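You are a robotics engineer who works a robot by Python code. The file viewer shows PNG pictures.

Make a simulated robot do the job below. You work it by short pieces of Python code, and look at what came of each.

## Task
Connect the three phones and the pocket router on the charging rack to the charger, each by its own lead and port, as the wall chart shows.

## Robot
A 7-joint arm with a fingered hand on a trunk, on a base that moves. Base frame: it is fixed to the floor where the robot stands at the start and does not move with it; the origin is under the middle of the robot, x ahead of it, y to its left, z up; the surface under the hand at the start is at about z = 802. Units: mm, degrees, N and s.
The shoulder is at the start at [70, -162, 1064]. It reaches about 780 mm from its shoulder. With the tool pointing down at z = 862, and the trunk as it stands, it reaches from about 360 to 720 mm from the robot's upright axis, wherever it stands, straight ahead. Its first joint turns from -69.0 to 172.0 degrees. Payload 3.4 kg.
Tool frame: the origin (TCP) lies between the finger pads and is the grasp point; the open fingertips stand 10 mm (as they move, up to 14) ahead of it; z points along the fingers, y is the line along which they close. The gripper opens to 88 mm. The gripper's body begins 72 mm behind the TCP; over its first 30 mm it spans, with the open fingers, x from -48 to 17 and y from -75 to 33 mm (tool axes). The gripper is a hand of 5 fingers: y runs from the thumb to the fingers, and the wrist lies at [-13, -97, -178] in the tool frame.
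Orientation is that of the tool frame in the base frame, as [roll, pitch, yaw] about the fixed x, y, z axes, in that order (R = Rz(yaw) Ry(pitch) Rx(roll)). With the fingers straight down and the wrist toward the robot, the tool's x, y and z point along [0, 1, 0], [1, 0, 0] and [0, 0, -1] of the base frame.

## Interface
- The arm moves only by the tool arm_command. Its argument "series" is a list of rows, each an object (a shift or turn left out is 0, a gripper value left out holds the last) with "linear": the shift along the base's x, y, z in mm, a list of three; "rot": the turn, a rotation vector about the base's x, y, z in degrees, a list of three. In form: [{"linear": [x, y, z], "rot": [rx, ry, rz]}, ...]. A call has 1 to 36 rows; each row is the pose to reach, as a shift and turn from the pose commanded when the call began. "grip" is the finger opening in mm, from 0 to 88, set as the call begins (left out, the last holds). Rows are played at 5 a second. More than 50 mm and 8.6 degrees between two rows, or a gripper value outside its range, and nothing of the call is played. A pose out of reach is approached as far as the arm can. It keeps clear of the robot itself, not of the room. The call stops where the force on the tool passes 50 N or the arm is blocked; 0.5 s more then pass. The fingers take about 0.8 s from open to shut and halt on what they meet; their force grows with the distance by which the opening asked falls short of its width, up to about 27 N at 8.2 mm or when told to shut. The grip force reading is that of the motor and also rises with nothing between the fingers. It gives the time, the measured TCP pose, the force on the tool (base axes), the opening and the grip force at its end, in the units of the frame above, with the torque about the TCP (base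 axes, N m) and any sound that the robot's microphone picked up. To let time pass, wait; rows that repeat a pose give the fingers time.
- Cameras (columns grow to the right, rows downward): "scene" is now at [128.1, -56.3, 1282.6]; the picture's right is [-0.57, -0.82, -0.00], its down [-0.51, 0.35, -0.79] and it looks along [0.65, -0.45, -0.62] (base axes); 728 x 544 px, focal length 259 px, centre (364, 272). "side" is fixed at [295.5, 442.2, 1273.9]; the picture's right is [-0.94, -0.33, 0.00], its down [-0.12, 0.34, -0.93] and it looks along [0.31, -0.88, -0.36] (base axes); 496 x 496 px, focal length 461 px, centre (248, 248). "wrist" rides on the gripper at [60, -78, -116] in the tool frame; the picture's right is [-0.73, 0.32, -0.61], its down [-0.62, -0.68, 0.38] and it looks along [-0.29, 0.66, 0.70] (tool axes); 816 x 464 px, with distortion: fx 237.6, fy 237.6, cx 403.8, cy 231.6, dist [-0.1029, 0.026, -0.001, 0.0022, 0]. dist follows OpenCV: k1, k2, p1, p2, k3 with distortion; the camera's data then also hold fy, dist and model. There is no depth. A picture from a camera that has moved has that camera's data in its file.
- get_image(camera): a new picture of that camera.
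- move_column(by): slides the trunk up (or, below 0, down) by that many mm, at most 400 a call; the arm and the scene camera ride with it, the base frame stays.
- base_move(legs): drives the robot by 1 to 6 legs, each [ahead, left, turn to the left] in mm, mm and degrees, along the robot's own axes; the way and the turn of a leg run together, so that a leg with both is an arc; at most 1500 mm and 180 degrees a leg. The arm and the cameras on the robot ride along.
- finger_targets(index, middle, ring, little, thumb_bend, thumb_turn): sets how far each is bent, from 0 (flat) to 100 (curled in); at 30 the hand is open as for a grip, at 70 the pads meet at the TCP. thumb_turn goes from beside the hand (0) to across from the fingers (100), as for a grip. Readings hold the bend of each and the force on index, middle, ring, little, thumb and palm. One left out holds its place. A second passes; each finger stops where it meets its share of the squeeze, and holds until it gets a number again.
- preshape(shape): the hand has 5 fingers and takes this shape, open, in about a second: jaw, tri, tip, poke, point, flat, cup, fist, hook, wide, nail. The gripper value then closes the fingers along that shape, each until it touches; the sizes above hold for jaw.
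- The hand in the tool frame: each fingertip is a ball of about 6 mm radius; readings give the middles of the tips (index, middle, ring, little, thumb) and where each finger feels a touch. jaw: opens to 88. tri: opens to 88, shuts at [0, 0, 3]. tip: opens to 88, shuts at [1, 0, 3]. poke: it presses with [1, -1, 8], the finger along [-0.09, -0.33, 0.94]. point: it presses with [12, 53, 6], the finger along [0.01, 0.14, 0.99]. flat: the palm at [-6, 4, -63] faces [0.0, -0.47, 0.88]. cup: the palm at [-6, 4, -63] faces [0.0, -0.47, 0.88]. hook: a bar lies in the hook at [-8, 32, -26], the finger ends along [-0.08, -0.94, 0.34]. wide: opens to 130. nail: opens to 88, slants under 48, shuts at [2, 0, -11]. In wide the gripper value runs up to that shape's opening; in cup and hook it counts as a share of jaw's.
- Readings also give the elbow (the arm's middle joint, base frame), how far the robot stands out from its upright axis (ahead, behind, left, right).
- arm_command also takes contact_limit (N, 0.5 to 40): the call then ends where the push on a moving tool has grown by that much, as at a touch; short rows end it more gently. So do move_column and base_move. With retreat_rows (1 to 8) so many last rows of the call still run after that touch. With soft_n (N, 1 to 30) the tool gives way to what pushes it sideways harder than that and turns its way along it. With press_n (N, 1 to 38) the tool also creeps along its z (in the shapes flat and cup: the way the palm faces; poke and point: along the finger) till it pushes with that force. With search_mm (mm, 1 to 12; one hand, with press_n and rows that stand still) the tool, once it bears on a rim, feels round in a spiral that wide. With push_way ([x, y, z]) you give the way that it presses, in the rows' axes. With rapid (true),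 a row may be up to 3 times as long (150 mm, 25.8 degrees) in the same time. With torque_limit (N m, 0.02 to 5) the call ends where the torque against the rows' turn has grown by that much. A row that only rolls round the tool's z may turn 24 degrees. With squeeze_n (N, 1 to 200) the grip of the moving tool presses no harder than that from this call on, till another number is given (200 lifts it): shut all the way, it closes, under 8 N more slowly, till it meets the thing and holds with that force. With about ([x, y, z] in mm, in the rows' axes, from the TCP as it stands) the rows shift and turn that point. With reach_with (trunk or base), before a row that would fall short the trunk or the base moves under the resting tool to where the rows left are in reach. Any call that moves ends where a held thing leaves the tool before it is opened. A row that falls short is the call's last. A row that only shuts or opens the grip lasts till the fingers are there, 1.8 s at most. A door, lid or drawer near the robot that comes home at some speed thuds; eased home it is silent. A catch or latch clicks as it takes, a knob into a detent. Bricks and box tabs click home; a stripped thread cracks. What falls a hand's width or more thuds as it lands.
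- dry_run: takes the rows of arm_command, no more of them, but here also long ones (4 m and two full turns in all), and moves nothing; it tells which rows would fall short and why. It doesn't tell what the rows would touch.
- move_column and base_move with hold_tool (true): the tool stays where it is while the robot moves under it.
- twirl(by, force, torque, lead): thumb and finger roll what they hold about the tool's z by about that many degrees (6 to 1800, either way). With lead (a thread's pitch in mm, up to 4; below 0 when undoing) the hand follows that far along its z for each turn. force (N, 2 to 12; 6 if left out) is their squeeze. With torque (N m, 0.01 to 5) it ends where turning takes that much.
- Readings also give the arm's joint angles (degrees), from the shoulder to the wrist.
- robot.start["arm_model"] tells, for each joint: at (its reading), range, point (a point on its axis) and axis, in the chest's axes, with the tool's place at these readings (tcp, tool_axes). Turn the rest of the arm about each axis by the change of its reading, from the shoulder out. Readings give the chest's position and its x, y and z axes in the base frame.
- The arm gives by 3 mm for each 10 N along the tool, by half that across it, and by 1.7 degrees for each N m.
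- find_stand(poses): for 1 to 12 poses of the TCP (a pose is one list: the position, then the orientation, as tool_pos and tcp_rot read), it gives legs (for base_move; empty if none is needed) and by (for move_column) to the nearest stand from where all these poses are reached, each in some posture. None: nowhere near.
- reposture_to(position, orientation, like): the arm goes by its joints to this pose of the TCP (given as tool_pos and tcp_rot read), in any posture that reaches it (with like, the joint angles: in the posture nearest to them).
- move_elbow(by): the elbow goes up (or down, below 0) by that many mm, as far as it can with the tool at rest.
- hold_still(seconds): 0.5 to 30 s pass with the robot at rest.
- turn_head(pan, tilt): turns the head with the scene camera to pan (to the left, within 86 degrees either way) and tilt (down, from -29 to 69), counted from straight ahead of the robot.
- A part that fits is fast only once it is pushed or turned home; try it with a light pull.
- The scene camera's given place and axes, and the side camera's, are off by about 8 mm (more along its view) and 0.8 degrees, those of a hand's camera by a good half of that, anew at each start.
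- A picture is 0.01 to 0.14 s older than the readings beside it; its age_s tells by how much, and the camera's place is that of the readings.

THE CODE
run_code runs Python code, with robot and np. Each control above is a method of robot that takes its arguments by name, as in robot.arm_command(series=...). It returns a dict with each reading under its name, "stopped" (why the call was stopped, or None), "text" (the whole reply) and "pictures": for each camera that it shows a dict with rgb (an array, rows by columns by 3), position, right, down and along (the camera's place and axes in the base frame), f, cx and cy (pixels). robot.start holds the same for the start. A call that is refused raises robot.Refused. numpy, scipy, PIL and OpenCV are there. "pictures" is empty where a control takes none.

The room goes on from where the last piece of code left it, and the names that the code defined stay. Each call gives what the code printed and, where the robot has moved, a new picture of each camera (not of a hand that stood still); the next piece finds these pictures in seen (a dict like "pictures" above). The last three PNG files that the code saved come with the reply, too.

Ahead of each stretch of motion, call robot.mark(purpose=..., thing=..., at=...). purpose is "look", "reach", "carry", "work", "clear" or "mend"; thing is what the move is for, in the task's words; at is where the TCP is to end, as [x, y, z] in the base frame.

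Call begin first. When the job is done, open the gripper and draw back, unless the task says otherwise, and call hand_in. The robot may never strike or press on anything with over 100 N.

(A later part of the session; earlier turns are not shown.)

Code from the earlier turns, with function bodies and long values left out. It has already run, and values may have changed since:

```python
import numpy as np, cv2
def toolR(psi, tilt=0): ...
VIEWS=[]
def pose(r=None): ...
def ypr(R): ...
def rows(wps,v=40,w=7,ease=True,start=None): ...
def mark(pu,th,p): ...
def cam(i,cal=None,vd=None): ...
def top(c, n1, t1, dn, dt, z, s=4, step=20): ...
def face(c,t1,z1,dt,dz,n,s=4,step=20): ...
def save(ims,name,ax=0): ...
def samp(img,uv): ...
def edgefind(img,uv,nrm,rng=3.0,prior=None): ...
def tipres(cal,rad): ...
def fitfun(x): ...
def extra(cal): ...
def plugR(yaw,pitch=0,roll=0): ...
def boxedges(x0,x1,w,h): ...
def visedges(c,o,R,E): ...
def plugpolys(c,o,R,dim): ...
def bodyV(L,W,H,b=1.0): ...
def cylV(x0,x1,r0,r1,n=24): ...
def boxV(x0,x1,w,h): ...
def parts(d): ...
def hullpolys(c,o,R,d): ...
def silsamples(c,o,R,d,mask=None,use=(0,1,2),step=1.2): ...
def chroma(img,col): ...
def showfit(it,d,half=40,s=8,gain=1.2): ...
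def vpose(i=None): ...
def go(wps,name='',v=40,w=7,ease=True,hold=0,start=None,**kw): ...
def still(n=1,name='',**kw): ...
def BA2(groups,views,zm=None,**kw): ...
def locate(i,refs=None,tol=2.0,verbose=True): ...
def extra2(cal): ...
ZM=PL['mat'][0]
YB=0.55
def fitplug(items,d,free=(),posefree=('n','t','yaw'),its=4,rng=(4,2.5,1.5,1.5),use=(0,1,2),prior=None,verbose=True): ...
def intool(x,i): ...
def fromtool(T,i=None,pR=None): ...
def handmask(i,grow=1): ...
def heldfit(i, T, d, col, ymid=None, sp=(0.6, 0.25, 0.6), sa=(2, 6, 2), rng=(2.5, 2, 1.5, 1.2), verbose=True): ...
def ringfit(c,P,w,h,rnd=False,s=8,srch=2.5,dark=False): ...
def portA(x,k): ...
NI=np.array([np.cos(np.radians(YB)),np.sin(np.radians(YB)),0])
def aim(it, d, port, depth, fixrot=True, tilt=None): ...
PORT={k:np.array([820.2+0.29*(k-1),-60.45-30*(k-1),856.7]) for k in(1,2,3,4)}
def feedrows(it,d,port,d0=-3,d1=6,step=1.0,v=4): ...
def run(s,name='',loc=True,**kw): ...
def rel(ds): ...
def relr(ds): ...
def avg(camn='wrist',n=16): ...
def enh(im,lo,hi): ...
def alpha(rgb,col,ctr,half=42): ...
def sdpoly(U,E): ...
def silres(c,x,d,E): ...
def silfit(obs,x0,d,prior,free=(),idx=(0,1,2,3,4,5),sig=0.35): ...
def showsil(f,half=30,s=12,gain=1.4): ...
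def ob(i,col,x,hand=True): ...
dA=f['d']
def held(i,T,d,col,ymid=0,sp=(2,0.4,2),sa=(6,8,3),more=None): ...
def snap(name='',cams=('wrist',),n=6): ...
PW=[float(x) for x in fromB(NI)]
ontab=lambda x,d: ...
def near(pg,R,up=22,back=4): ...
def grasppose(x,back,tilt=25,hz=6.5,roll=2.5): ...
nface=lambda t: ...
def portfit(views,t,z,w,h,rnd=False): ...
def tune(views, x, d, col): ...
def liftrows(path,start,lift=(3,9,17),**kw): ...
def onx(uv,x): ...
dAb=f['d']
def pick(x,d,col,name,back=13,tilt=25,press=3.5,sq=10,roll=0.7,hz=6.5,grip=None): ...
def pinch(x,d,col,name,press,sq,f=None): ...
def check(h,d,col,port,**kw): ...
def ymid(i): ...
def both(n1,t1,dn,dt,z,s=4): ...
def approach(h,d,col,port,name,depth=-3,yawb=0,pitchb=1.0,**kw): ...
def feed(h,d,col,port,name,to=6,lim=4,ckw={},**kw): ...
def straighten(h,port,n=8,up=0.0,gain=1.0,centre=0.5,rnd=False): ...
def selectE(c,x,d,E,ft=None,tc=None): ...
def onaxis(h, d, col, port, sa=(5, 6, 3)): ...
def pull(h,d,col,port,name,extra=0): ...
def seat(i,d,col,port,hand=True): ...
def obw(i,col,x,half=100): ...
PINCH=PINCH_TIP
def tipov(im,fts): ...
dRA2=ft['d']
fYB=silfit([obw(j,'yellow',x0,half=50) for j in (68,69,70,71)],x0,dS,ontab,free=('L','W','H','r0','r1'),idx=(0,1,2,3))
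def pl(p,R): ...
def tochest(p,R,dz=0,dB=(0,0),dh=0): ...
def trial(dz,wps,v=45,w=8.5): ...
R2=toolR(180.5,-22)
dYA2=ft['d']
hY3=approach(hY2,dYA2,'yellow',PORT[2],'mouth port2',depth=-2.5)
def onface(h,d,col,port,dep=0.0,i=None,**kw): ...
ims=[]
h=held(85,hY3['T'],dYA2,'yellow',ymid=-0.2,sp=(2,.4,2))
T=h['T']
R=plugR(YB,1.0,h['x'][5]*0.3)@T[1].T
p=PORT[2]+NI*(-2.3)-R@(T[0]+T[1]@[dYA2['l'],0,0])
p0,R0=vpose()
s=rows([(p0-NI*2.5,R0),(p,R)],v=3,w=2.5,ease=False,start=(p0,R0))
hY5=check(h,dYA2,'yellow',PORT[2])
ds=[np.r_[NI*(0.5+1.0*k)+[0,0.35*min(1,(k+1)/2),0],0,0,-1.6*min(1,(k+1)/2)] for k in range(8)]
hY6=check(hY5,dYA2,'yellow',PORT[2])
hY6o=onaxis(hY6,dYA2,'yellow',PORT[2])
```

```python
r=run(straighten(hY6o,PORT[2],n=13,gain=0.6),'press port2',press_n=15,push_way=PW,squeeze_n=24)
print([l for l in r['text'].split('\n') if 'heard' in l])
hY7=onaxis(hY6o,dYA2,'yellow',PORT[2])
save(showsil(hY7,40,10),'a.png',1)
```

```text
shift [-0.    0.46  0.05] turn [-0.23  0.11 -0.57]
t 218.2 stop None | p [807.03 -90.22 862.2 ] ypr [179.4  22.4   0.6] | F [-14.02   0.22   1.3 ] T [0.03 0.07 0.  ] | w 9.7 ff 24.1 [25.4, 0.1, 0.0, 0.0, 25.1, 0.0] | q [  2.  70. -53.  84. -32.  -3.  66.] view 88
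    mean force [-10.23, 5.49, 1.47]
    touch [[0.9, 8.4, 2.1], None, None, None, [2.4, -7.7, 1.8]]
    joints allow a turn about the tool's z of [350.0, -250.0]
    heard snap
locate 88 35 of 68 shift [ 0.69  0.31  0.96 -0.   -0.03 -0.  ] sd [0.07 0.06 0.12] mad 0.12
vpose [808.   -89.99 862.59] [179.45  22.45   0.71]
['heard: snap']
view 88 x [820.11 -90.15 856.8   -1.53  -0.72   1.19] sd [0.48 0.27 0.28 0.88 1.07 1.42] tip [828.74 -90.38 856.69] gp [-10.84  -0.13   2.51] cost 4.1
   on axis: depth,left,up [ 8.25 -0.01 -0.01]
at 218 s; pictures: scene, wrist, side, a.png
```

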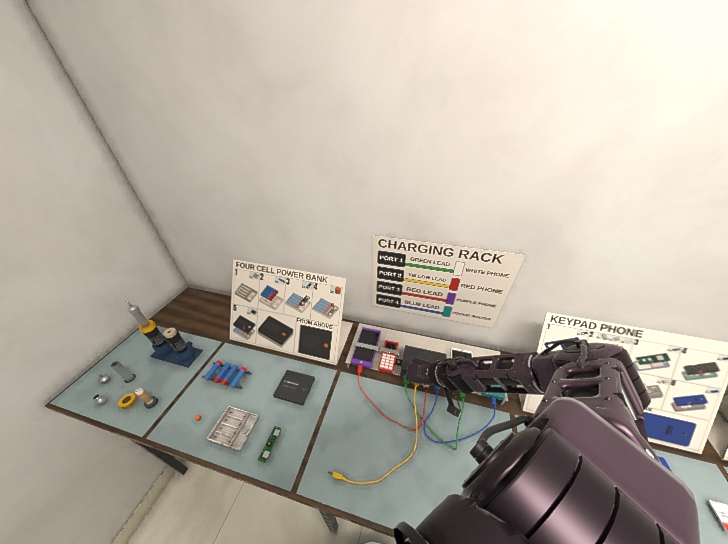

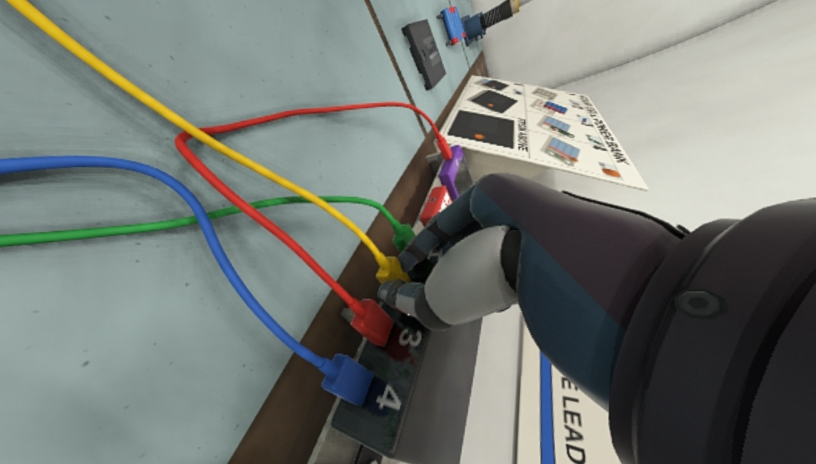

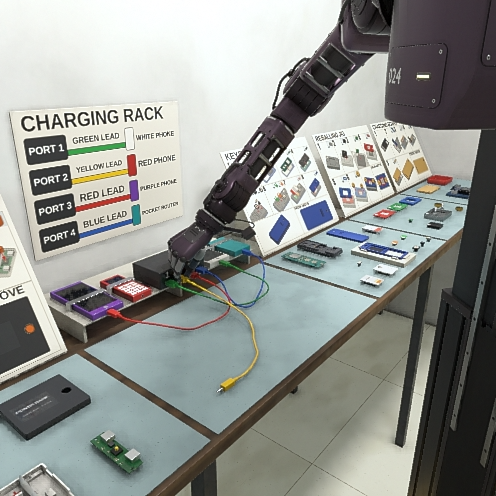

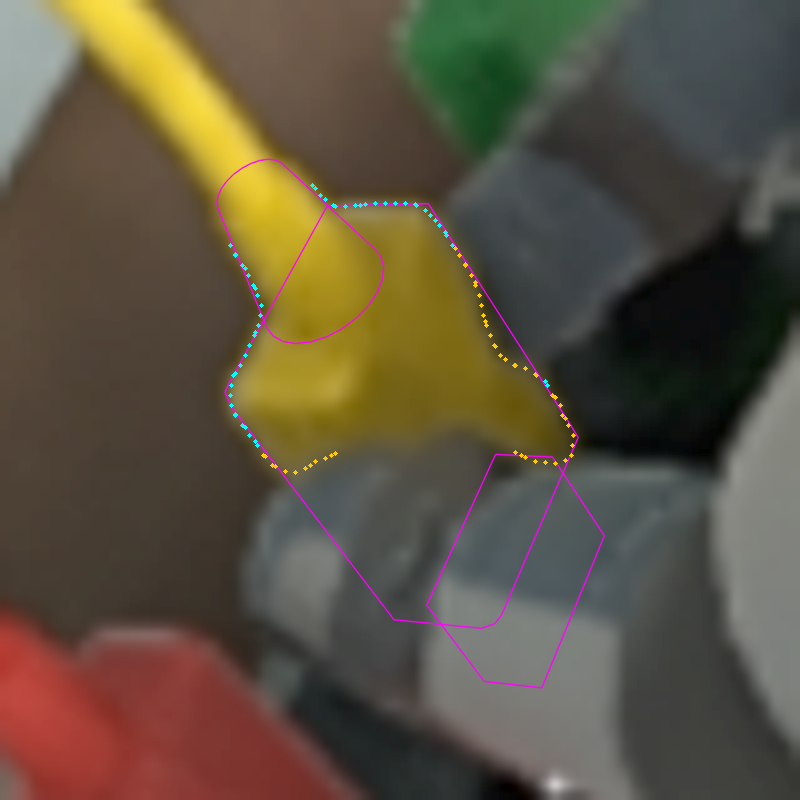

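```python
hY8=pull(hY7,dYA2,'yellow',PORT[2],'pull port2',extra=2.5)
ims=both(620,140,130,200,ZM+5,s=4); save(ims,'a.png',1)
```

```text
t 219.4 stop None | p [804.11 -92.14 861.8 ] ypr [179.1  22.8   0.8] | F [ 0.57  1.06 -1.1 ] T [ 0.05 -0.02 -0.08] | w 9.1 ff 23.8 [22.4, 0.0, 0.0, 0.0, 21.8, 0.1] | q [  0.  70. -52.  86. -32.  -5.  66.] view 89
    touch [[0.8, 8.2, 2.6], None, None, None, [-0.5, -8.2, 2.5]]
    joints allow a turn about the tool's z of [360.0, -230.0]
locate 89 35 of 63 shift [ 0.61  0.88  0.84  0.    0.07 -0.05] sd [0.08 0.06 0.12] mad 0.0975
vpose [805.03 -91.03 862.06] [179.09  22.94   0.84]
view 89 x [819.7  -90.89 856.92   2.8   -1.72   1.13] sd [0.65 0.28 0.29 1.1  1.44 1.45] tip [828.32 -90.47 856.66] gp [-13.39   0.47   1.61] cost 3.8
   on axis: depth,left,up [ 7.83 -0.09 -0.04]
at 220 s; pictures: scene, wrist, side, a.png
```

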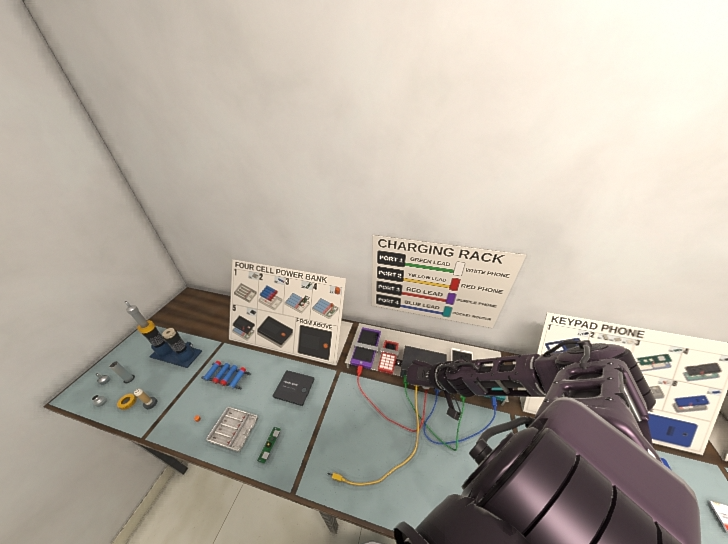

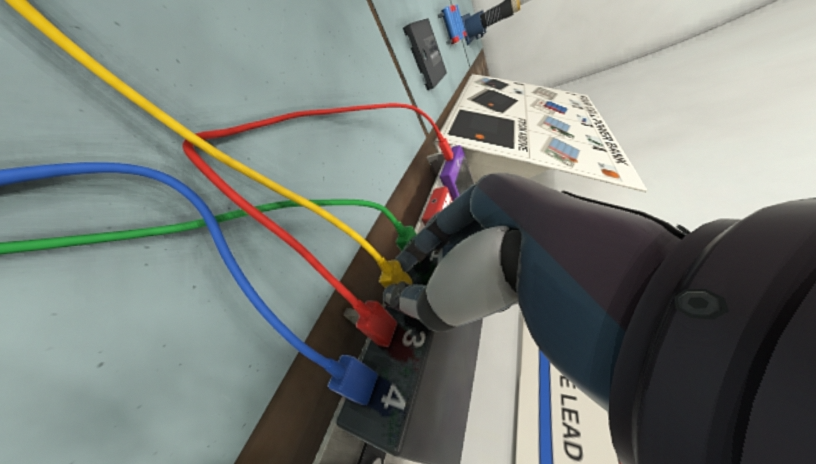

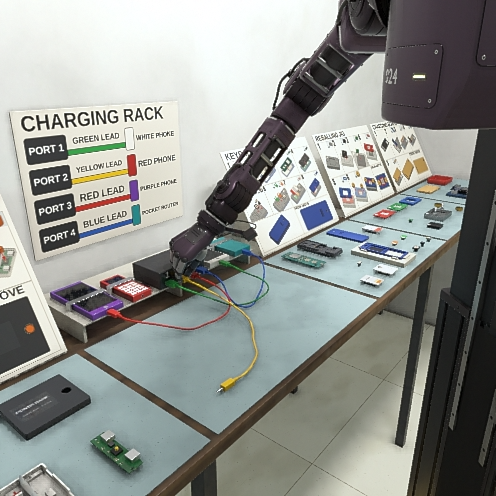

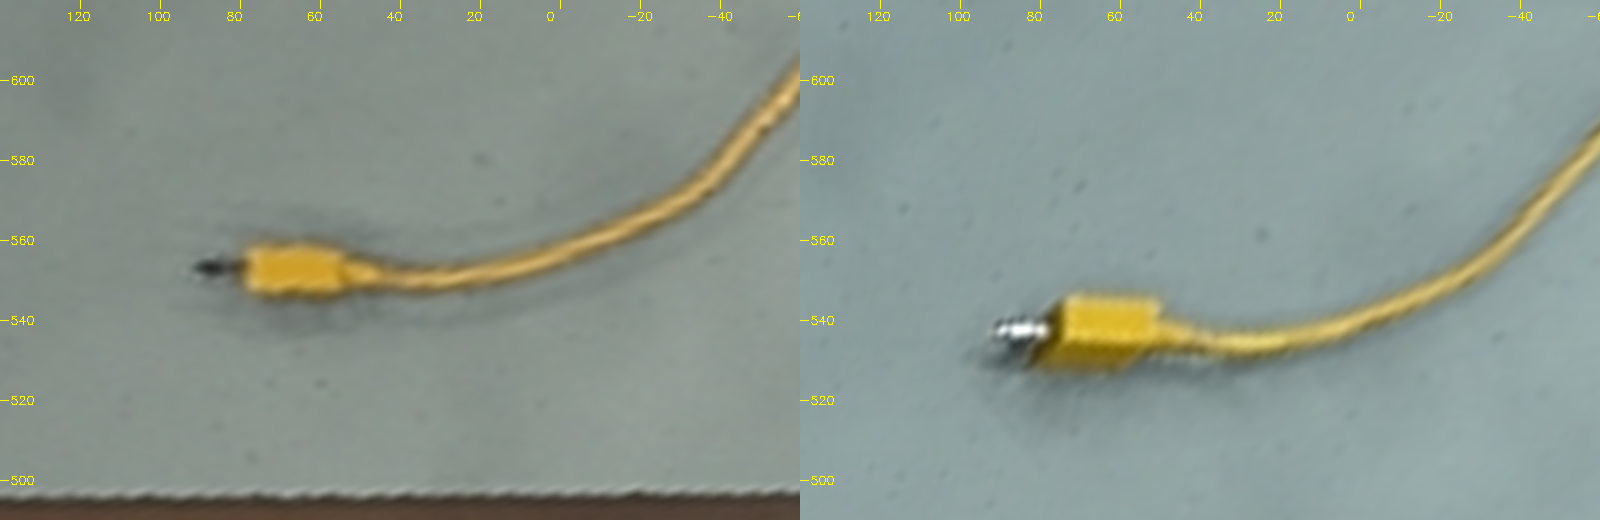

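```python
r=run(rel([-NI*1.0+[0,0.3,0],-NI*2.0+[0,0.5,0],-NI*2.0+[0,0.5,0]]),'pull port2 b'); hY9=onaxis(hY8,dYA2,'yellow',PORT[2])
pgB,RgB=grasppose(fYB['x'],13,22,roll=0.7); print(pgB,ypr(RgB))
p0,R0=pose()
path=[(p0+[-22,4,38],R0),(np.array([680,-20,900.]),toolR(215,-22)),(np.array([580,45,865.]),toolR(255,-22)),(pgB+[0,0,24],RgB)]
s=rel([[0,0,0],[0,0,0]])+liftrows(path,(p0,R0),lift=(4,11,20),v=40,w=7.5); print(len(s))
print(robot.dry_run(series=s)['text'][:300])
s2=rows(path+[(pgB,RgB),(pgB+[0,0,20],RgB),(np.array([620,55,870.]),toolR(240,-22)),(np.array([740,20,885.]),toolR(190,-22)),(PORT['redph']+[-30,0,5],R2),(PORT['redph']+[-12,0,5],R2)],v=45,w=8.5,ease=False); print(len(s2))
print(robot.dry_run(series=s2[:36])['text'][:300])
```

```text
t 220.2 stop None | p [803.6  -92.21 861.7 ] ypr [179.   23.1   0.8] | F [ 3.85 -0.94 -1.5 ] T [ 0.01 -0.01 -0.06] | w 9.1 ff 24.2 [21.7, 0.0, 0.0, 0.0, 22.9, 0.1] | q [  0.  70. -52.  87. -32.  -6.  66.] view 90
    touch [[1.2, 8.0, 3.1], None, None, None, [-1.9, -7.9, 2.0]]
    joints allow a turn about the tool's z of [360.0, -230.0]
locate 90 42 of 71 shift [ 0.36  0.36  0.89  0.01  0.03 -0.03] sd [0.06 0.05 0.1 ] mad 0.09
vpose [804.31 -91.12 862.05] [178.97  23.06   0.8 ]
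view 90 x [819.32 -90.84 856.94   3.26  -1.64   0.74] sd [0.57 0.27 0.28 0.93 1.22 1.48] tip [827.94 -90.35 856.7 ] gp [-13.73   0.45   1.58] cost 2.2
   on axis: depth,left,up [ 7.45  0.03 -0.  ]
[541.87  62.98 813.56] [270.23  22.    -0.75]
20
every row is in reach
fingertips at the last pose, as now bent (base frame): [[519.0, -120.0, 834.0], [527.0, -136.0, 886.0], [533.0, -126.0, 896.0], [535.0, -119.0, 903.0], [540.0, -125.0, 836.0]]
24
every row is in reach
fingertips at the last pose, as now bent (base frame): [[762.0, -259.0, 852.0], [747.0, -266.0, 904.0], [757.0, -272.0, 914.0], [764.0, -274.0, 922.0], [758.0, -279.0, 854.0]]
at 220 s; pictures: scene, wrist, side
```

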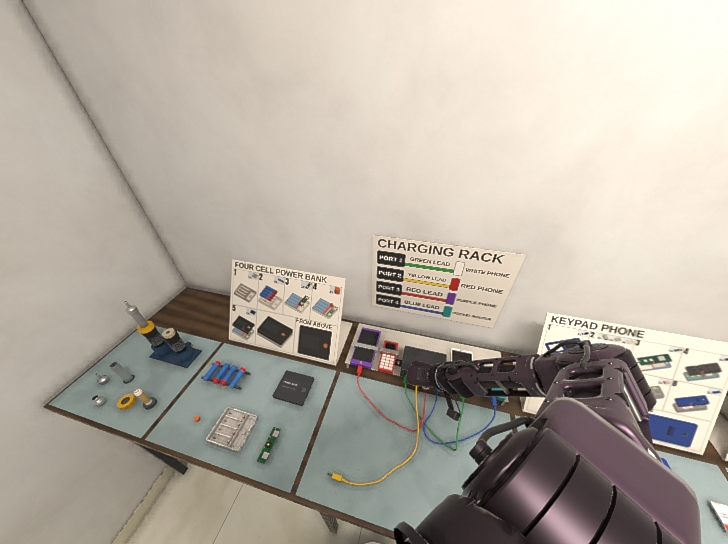

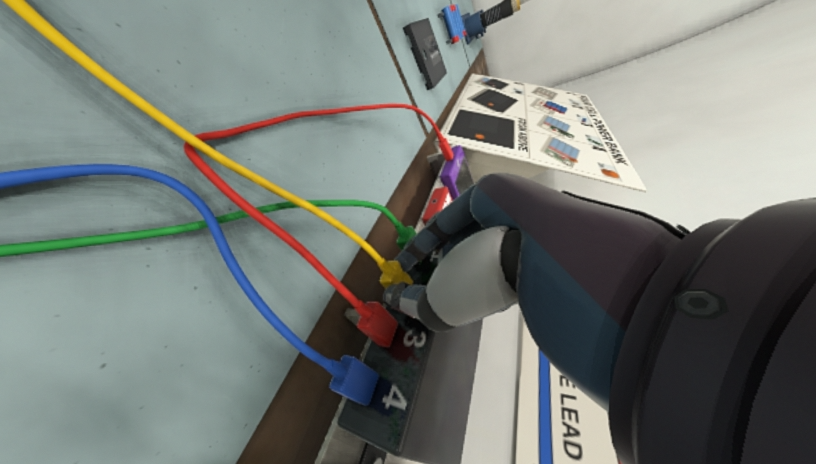

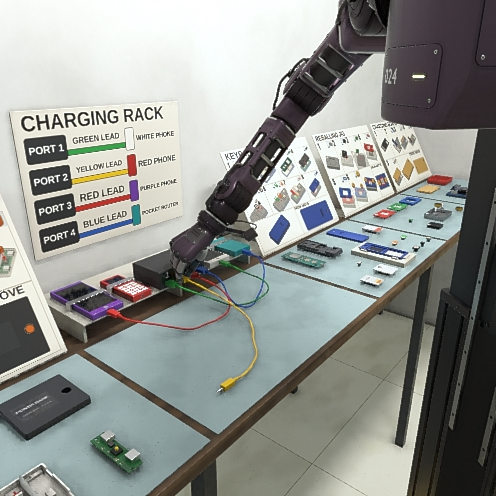

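```python
p0,R0=pose()
mark('clear','yellow lead: big plug in port 2',p0+[-4,0,24])
r=run(rel([[0.8,0.2,0],[1,0.3,0],[1,0.3,4],[0,0.3,11],[-4,0.5,24]]),'release port2',grip=18.5)
i=len(VIEWS)-1; print(r['fingertips'])
fs2=seat(i,dYA2,'yellow',PORT[2]); fs3=seat(i,dRA2,'red',PORT[3],hand=False); fs4=seat(i,dAb,'blue',PORT[4],hand=False); fs1=seat(i,dA,'green',PORT[1])
save(showsil(fs2,32,7)+showsil(fs3,32,7)+showsil(fs4,32,7)+showsil(fs1,32,7),'a.png',1)
```

```text
t 223.2 stop None | p [797.55 -90.8  884.9 ] ypr [179.4  22.9   0.7] | F [0.71 0.68 0.6 ] T [-0.02  0.02 -0.02] | w 20.6 ff 0.1 [0.0, 0.0, 0.0, 0.0, 0.0, 0.1] | q [  1.  75. -54.  94. -29.  -9.  66.] view 91
    joints allow a turn about the tool's z of [180.0, -10.0]
locate 91 44 of 65 shift [-0.72  0.44  0.95  0.03 -0.04 -0.01] sd [0.1  0.08 0.12] mad 0.1375
vpose [797.43 -90.13 886.97] [179.37  23.02   0.69]
[[0.3, 14.9, 2.9], [-6.3, -3.2, -42.9], [-20.8, -5.9, -48.3], [-31.3, -7.0, -54.2], [0.5, -16.1, 2.2]]
seat [820.08 -90.5  856.8    1.23   1.27  -0.79] gap 0.4091333831169365 cost 3.8
seat [ 820.87 -120.5   856.87   -1.15    6.06    0.9 ] gap -0.0938210133039143 cost 45.8
seat [ 821.01 -150.42  857.36   -0.57    5.73   -6.84] gap 0.05480355745008016 cost 23.7
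seat [819.97 -60.56 856.82  -1.3    0.5   -0.98] gap 0.23129212874040178 cost 30.1
at 223 s; pictures: scene, wrist, side, a.png
```

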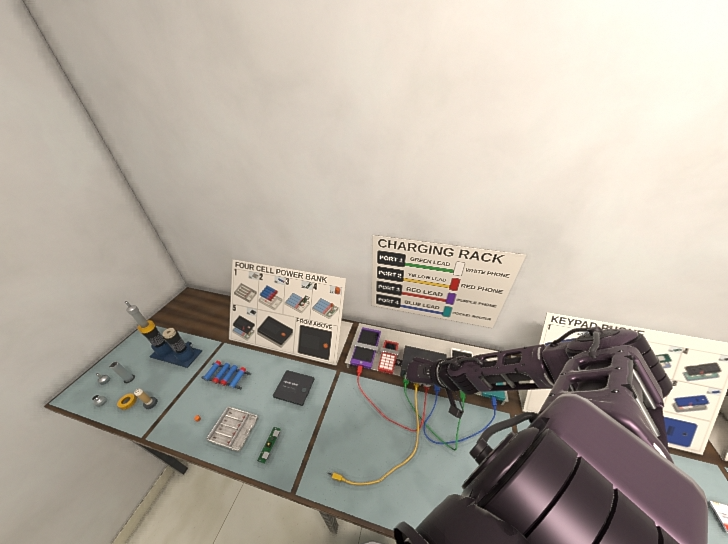

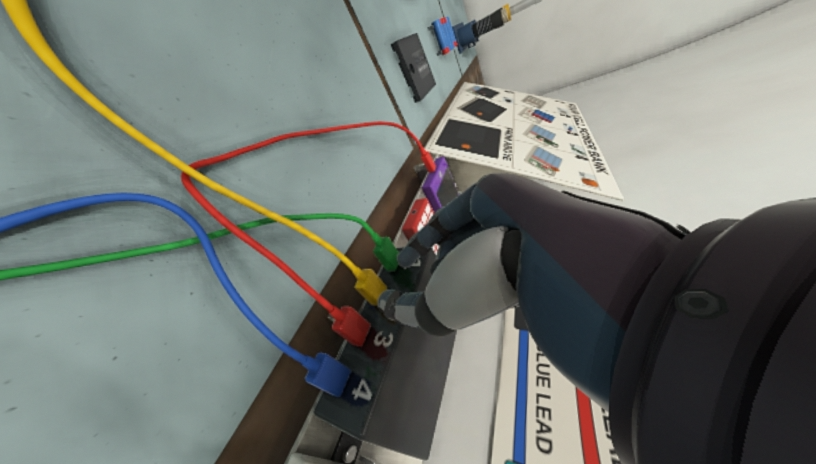

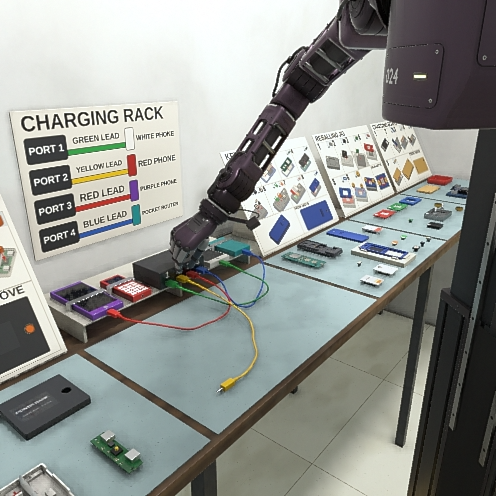

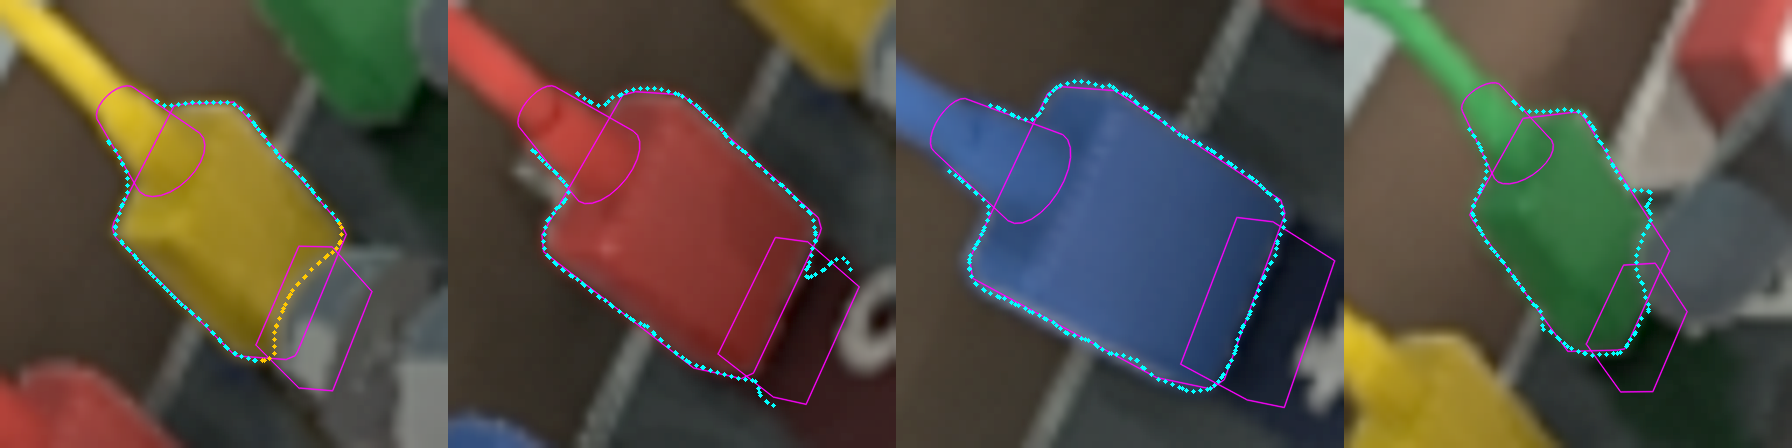

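```python
p0,R0=pose()
path=[(np.array([755,-70,903.]),toolR(188,-22)),(np.array([680,-15,900.]),toolR(218,-22)),(np.array([580,48,865.]),toolR(256,-22)),(pgB+[0,0,22],RgB)]
s=rows(path,v=40,w=7.5); d=robot.dry_run(series=s); print(len(s),d['text'][:300])
if 'every row' in d['text']:
    mark('reach','yellow lead: barrel plug',pgB)
    r=run(s,'pre yellow barrel',grip=21.5); i=len(VIEWS)-1; print(r['fingertips'])
    fB=silfit([ob(i,'yellow',fYB['x'])],fYB['x'],fYB['d'],ontab,idx=(0,1,2,3)); print(fB['x'],fB['cost'])
    save(showsil(fB,40,10),'a.png',1)
```

```text
15 every row is in reach
fingertips at the last pose, as now bent (base frame): [[516.0, -120.0, 833.0], [530.0, -136.0, 878.0], [537.0, -126.0, 888.0], [539.0, -120.0, 897.0], [545.0, -130.0, 834.0]]
t 226.8 stop None | p [540.14  63.25 836.9 ] ypr [270.3  22.   -0.4] | F [0.03 1.08 0.4 ] T [-0.02  0.02  0.02] | w 21.3 ff 0.2 [0.0, 0.0, 0.1, 0.1, 0.0, 0.0] | q [  60.   41. -127.   90.  -34.   19.   31.] view 92
    joints allow a turn about the tool's z of [140.0, -150.0]
locate 92 24 of 80 shift [ 0.62  1.38  0.81  0.03 -0.01 -0.02] sd [0.05 0.06 0.13] mad 0.185
vpose [542.58  66.03 838.28] [270.33  22.07  -0.34]
[[0.1, 17.2, 3.1], [-6.7, -2.6, -40.3], [-21.2, -5.5, -46.9], [-30.7, -6.0, -52.3], [0.0, -17.1, 2.2]]
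[542.29  77.21 808.95  87.17   0.     0.  ] 7.206986466579812
at 227 s; pictures: scene, wrist, side, a.png
```

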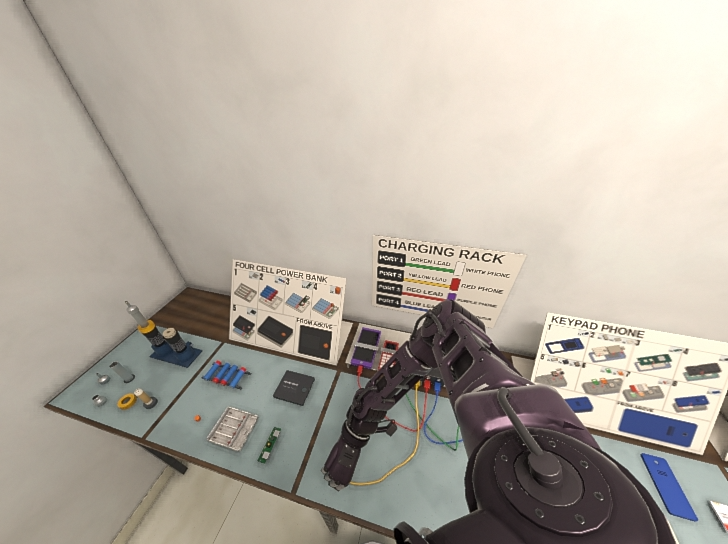

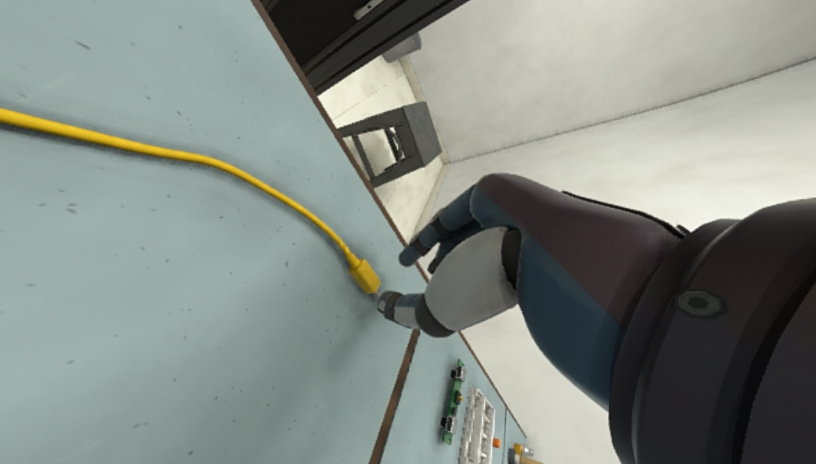

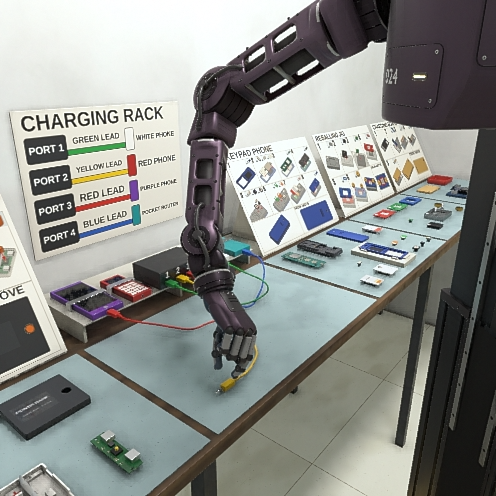

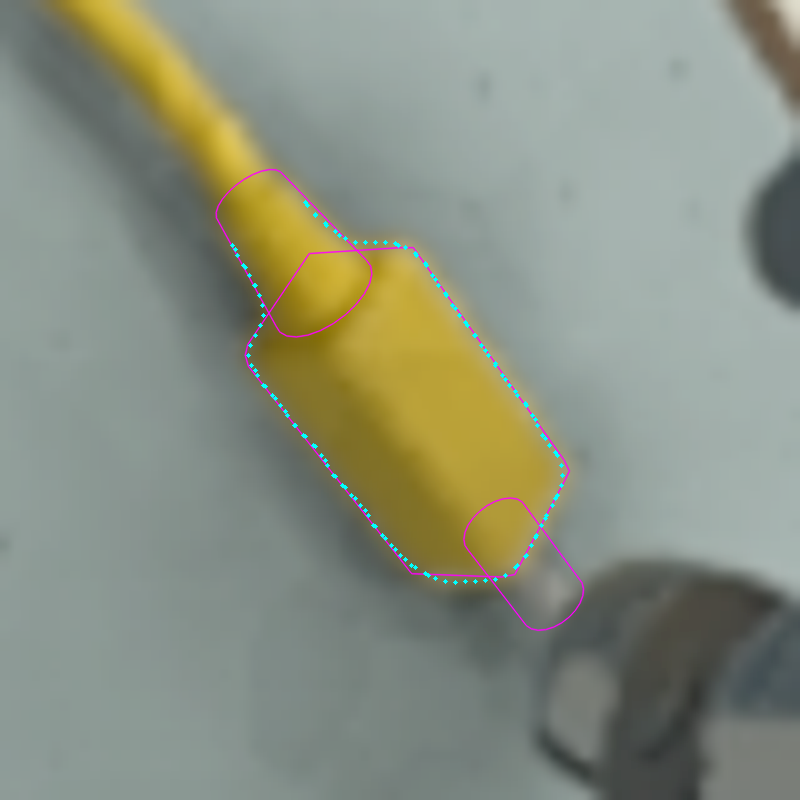

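```python
dYB=dict(fYB['d']); dYB.update(l=13.5,w=4,h=4)
ff=dict(fYB); ff['d']=dYB
a=showsil(ff,45,5)
b=[top(cam(j),556,105,28,60,ZM+5,s=7.5,step=5) for j in (68,69,70,71)]
save([np.concatenate(a,1),np.concatenate(b,1)],'a.png',0)
ims=[face(cam(j),26,866,40,30,nface(6),s=10,step=5) for j in (61,62,64,67)]
ims2=[face(cam(j),26,866,40,30,nface(6),s=10,step=5) for j in (8,14,72,84)]
save([np.concatenate(ims,1),np.concatenate(ims2,1)],'b.png',0)
print(portfit((61,62,63,64,65,66,67),6.2,851,5,5,True)); print(PORT['redph'])
```

```text
61 [819.56   6.32 851.38] 0.95
62 [819.56   7.45 851.  ] 0.51
63 [819.56   7.07 851.  ] 0.71
64 [819.56   7.2  851.  ] 0.61
65 [819.56   6.2  851.38] 0.94
66 [819.56   6.2  851.38] 0.94
67 [819.56   6.2  851.38] 0.95
[819.56   6.66 851.21]
[819.58   6.19 850.88]
at 227 s; pictures: a.png, b.png
```

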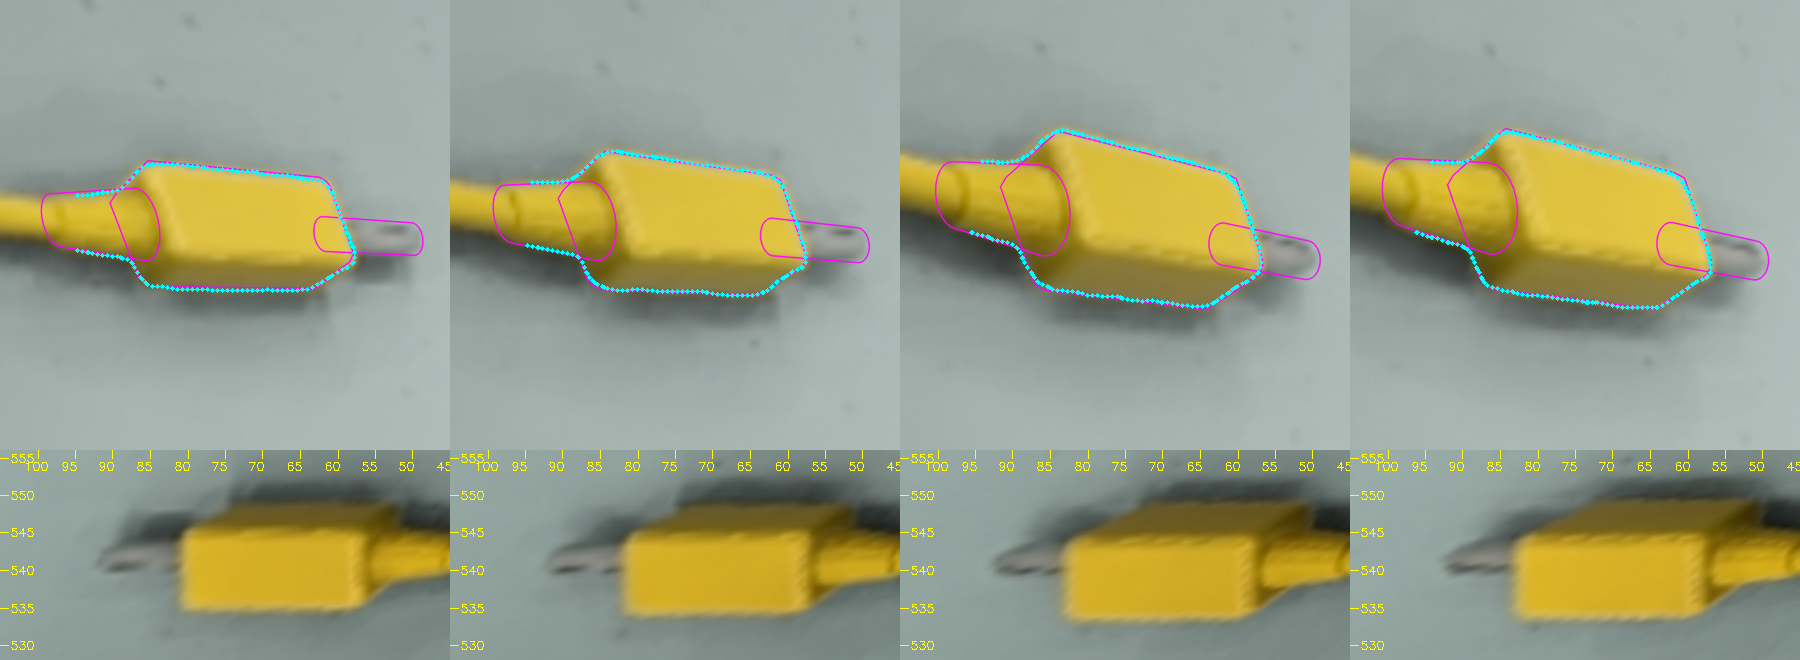

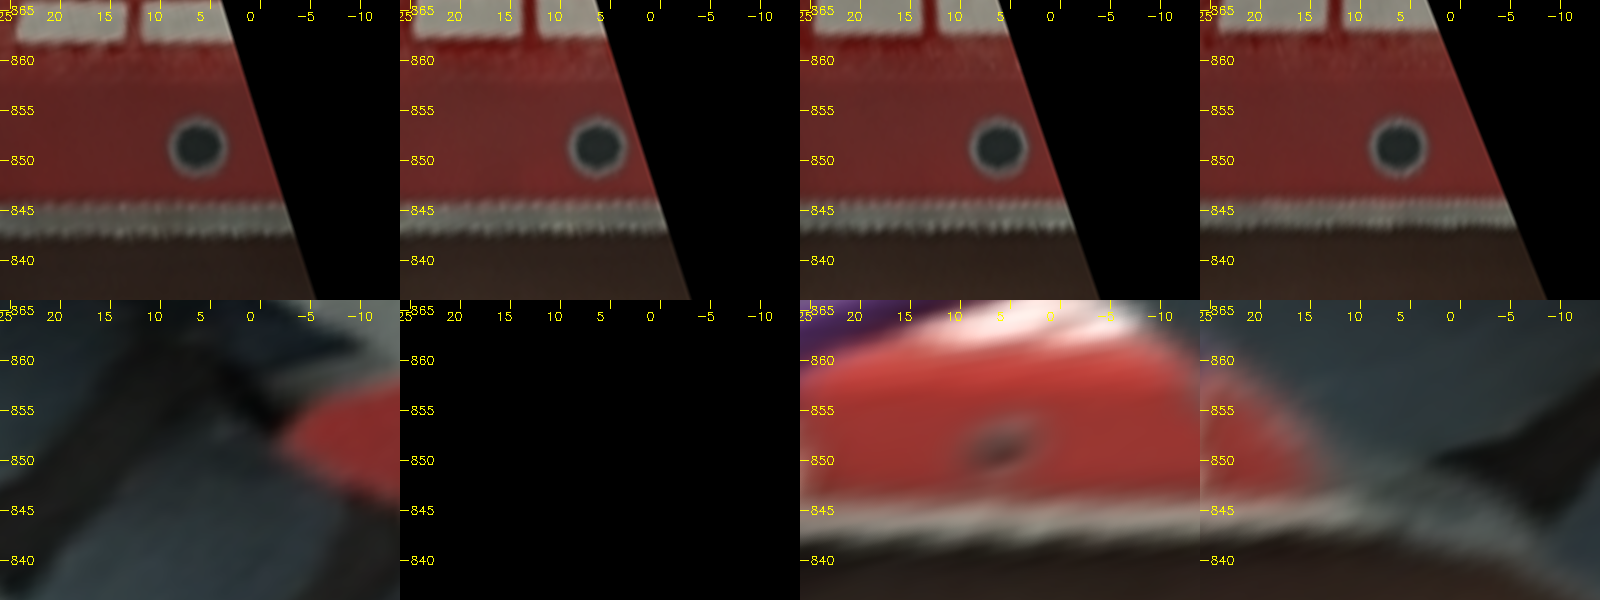

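```python
PORT['redph']=np.array([819.57,6.2,851.15])
dYB.update(l=13.3,w=3.7,h=3.7)
hB=pick(fB['x'],dYB,'yellow','yellow barrel',back=14,tilt=22,sq=10)
```

```text
t 229.0 stop stopped in row 8: the force on the tool changed by as much as was asked; the commanded pose now lies on the row's line, as far along as the tool got | p [539.23  59.62 812.7 ] ypr [266.8  22.   -1.2] | F [-0.07  0.19  2.3 ] T [-0.   -0.02 -0.01] | w 20.4 ff 0.2 [0.1, 0.0, 0.1, 0.1, 2.2, 0.0] | q [  53.   41. -122.   84.  -32.   19.   28.] view 93
    touch [None, None, None, None, [1.6, -20.0, 10.5]]
    joints allow a turn about the tool's z of [130.0, -150.0]
    stopped in row 8 the force on the tool changed by as much as was asked; the commanded pose now lies on the row's line, as far along as the tool got
locate 93 20 of 79 shift [ 1.04  0.75  0.56 -0.01 -0.    0.05] sd [0.03 0.05 0.12] mad 0.1675
vpose [541.56  61.59 813.77] [266.83  21.87  -1.09]
[[-0.2, 15.5, 3.4], [-6.7, -2.6, -40.3], [-21.2, -5.5, -46.9], [-30.7, -6.0, -52.3], [-0.7, -17.3, 3.0]]
plug [542.41  77.   808.95  86.69   0.     0.  ] gp [-14.16   0.02   1.67]
t 230.2 stop None | p [539.07  59.46 812.7 ] ypr [266.7  22.   -1.3] | F [-1.25 -0.67  1.6 ] T [0.03 0.01 0.01] | w 5.6 ff 10.2 [8.2, 0.0, 0.0, 0.0, 7.3, 0.0] | q [  53.   41. -122.   84.  -32.   20.   28.] view 94
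    touch [[0.9, 6.3, 5.3], None, None, None, [-0.1, -5.8, 3.1]]
    joints allow a turn about the tool's z of [130.0, -150.0]
locate 94 22 of 78 shift [ 1.08  0.71  0.47  0.01 -0.03  0.04] sd [0.03 0.05 0.12] mad 0.1625
vpose [541.46  61.36 813.6 ] [266.77  21.86  -1.22]
view 94 x [541.97  77.29 808.86  89.95  -0.56  -1.27] sd [0.71 0.47 0.79 2.32 2.56 2.67] tip [541.98  90.59 808.73] gp [-14.68   0.48   1.45] cost 3.0
[[1.1, 7.3, 4.0], [-7.7, -3.1, -42.1], [-20.8, -6.2, -47.7], [-31.0, -6.3, -53.3], [0.6, -9.4, 2.5]]
at 230 s; pictures: scene, wrist, side, a.png
```

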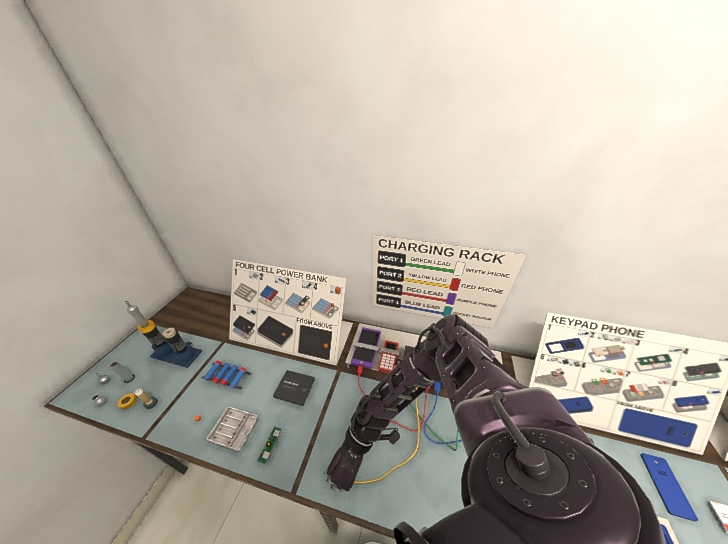

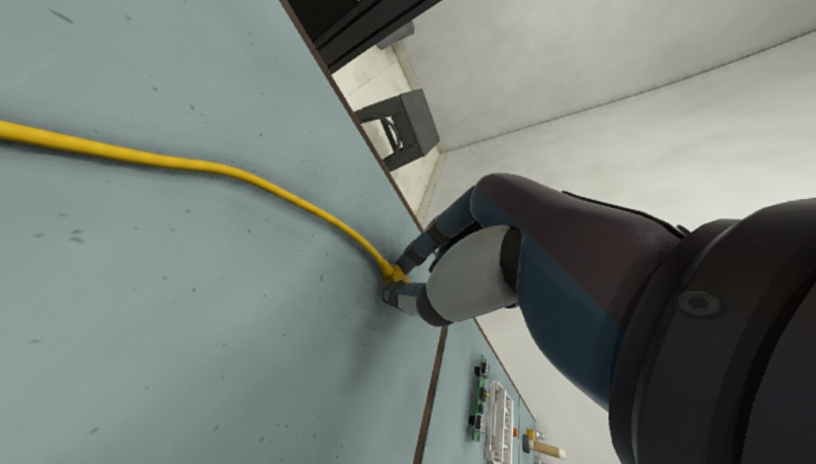

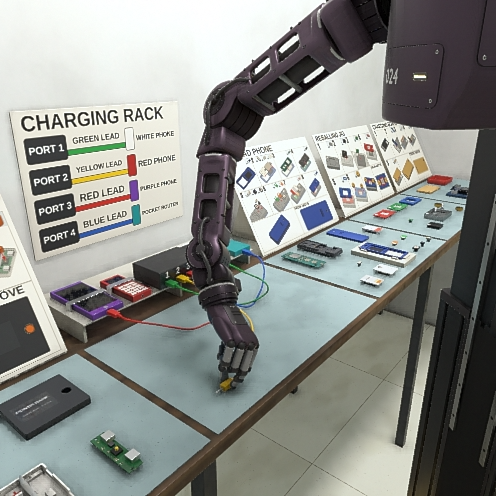

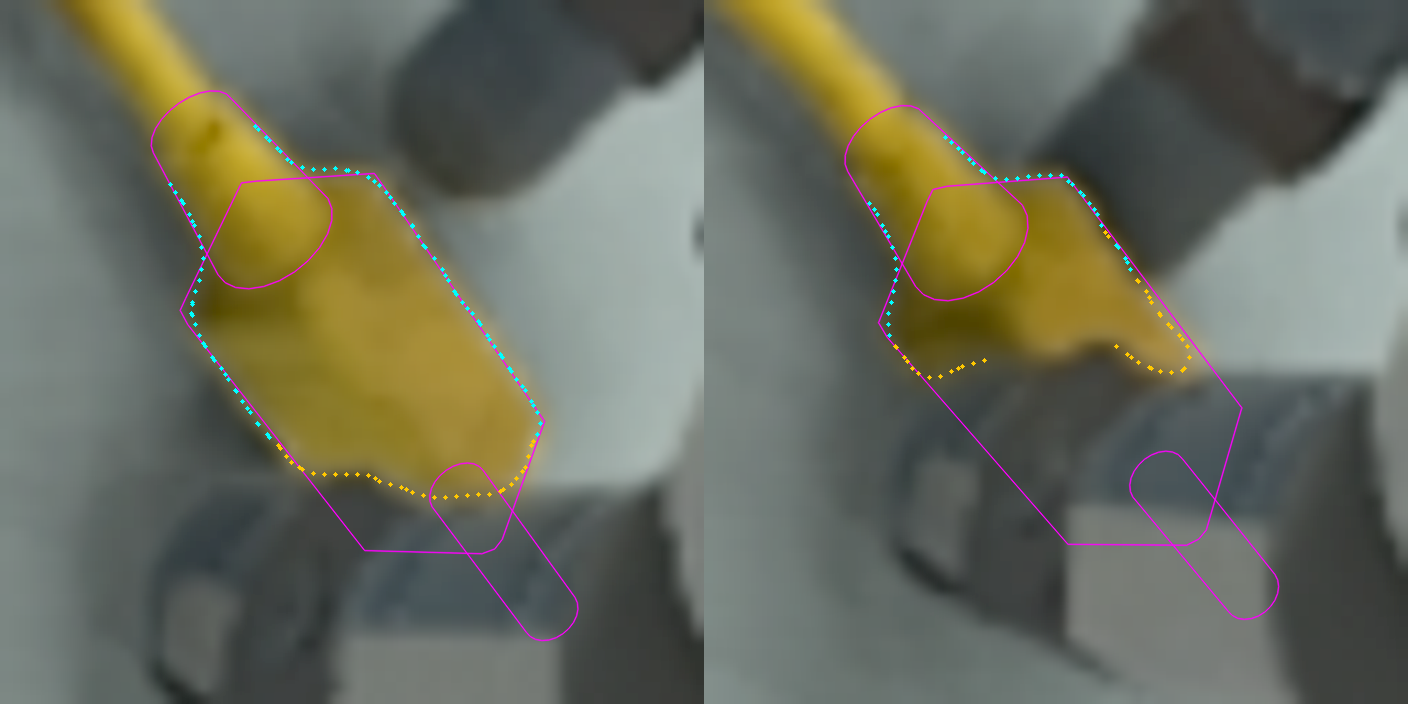

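```python
xb=fB['x'].copy()
ft=tune((92,93),xb,dYB,'yellow'); dYB2=ft['d']
f94=silfit([ob(94,'yellow',ft['x'])],ft['x'],dYB2,lambda x,d:[(x[2]-ft['x'][2])/0.1],idx=(0,1,2,3)); print(f94['x'],f94['cost'],np.sqrt(np.diag(f94['cov'])))
T94=intool(f94['x'],94); print(T94, 'gp',T94[1].T@(PINCH-T94[0]))
hB=held(94,T94,dYB2,'yellow',ymid=ymid(94),sp=(2,.4,1),sa=(2,1.5,3))
save(showsil(ft,32,11)+showsil(f94,32,11),'a.png',1)
def relang(T):
    u=T[1][:,0]; return np.degrees(np.arcsin(u[1])).round(2),np.degrees(np.arctan2(u[2],-u[0])).round(2)
print('yaw/pitch in tool',relang(T94),relang(hB['T']),relang(intool(ft['x'],93)))
pB,RB=aim(hB,dYB2,PORT['redph'],-10); print(pB,ypr(RB))
p0,R0=vpose()
path=[(np.array([600,58,865.]),toolR(245,-22)),(np.array([715,25,885.]),toolR(195,-22)),(pB+[-15,2,14],RB),(pB+[0,0,1.5],RB)]
s=liftrows(path,(p0,R0),v=30,w=6.5); print(len(s))
d=robot.dry_run(series=s); print(d['text'][:300])
```

```text
92 [542.25  77.37 808.95  87.34   0.     0.  ] {'L': 23.53, 'W': 10.28, 'H': 9.82, 'r0': 2.15, 'r1': 3.65} 4.9
93 [542.46  76.82 808.95  86.51   0.     0.  ] {'L': 22.96, 'W': 10.48, 'H': 10.01, 'r0': 2.32, 'r1': 3.65} 5.7
gp [-13.99   0.05   1.67]
[542.16  77.21 808.94  89.22   0.     0.  ] 2.433022534018658 [0.5  0.24 0.1  1.21]
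(array([-12.99,  -0.03,  10.23]), array([[-0.93,  0.04, -0.37],
       [ 0.03,  1.  ,  0.02],
       [ 0.37,  0.01, -0.93]])) gp [-14.59   0.51   1.5 ]
view 94 x [542.16  77.23 808.86  89.23  -0.18  -1.42] sd [0.52 0.43 0.54 1.32 1.3  2.67] tip [542.34  90.53 808.82] gp [-14.61   0.47   1.55] cost 2.2
yaw/pitch in tool (np.float64(1.99), np.float64(21.9)) (np.float64(2.0), np.float64(22.08)) (np.float64(-0.72), np.float64(21.87))
[780.38   6.2  855.85] [177.51  21.97  -2.76]
83
Traceback (most recent call last):
  File "code123", line 14, in <module>
    d=robot.dry_run(series=s); print(d['text'][:300])
Refused: the rows must be a list of 1 to 36 entries
at 230 s; pictures: a.png
```

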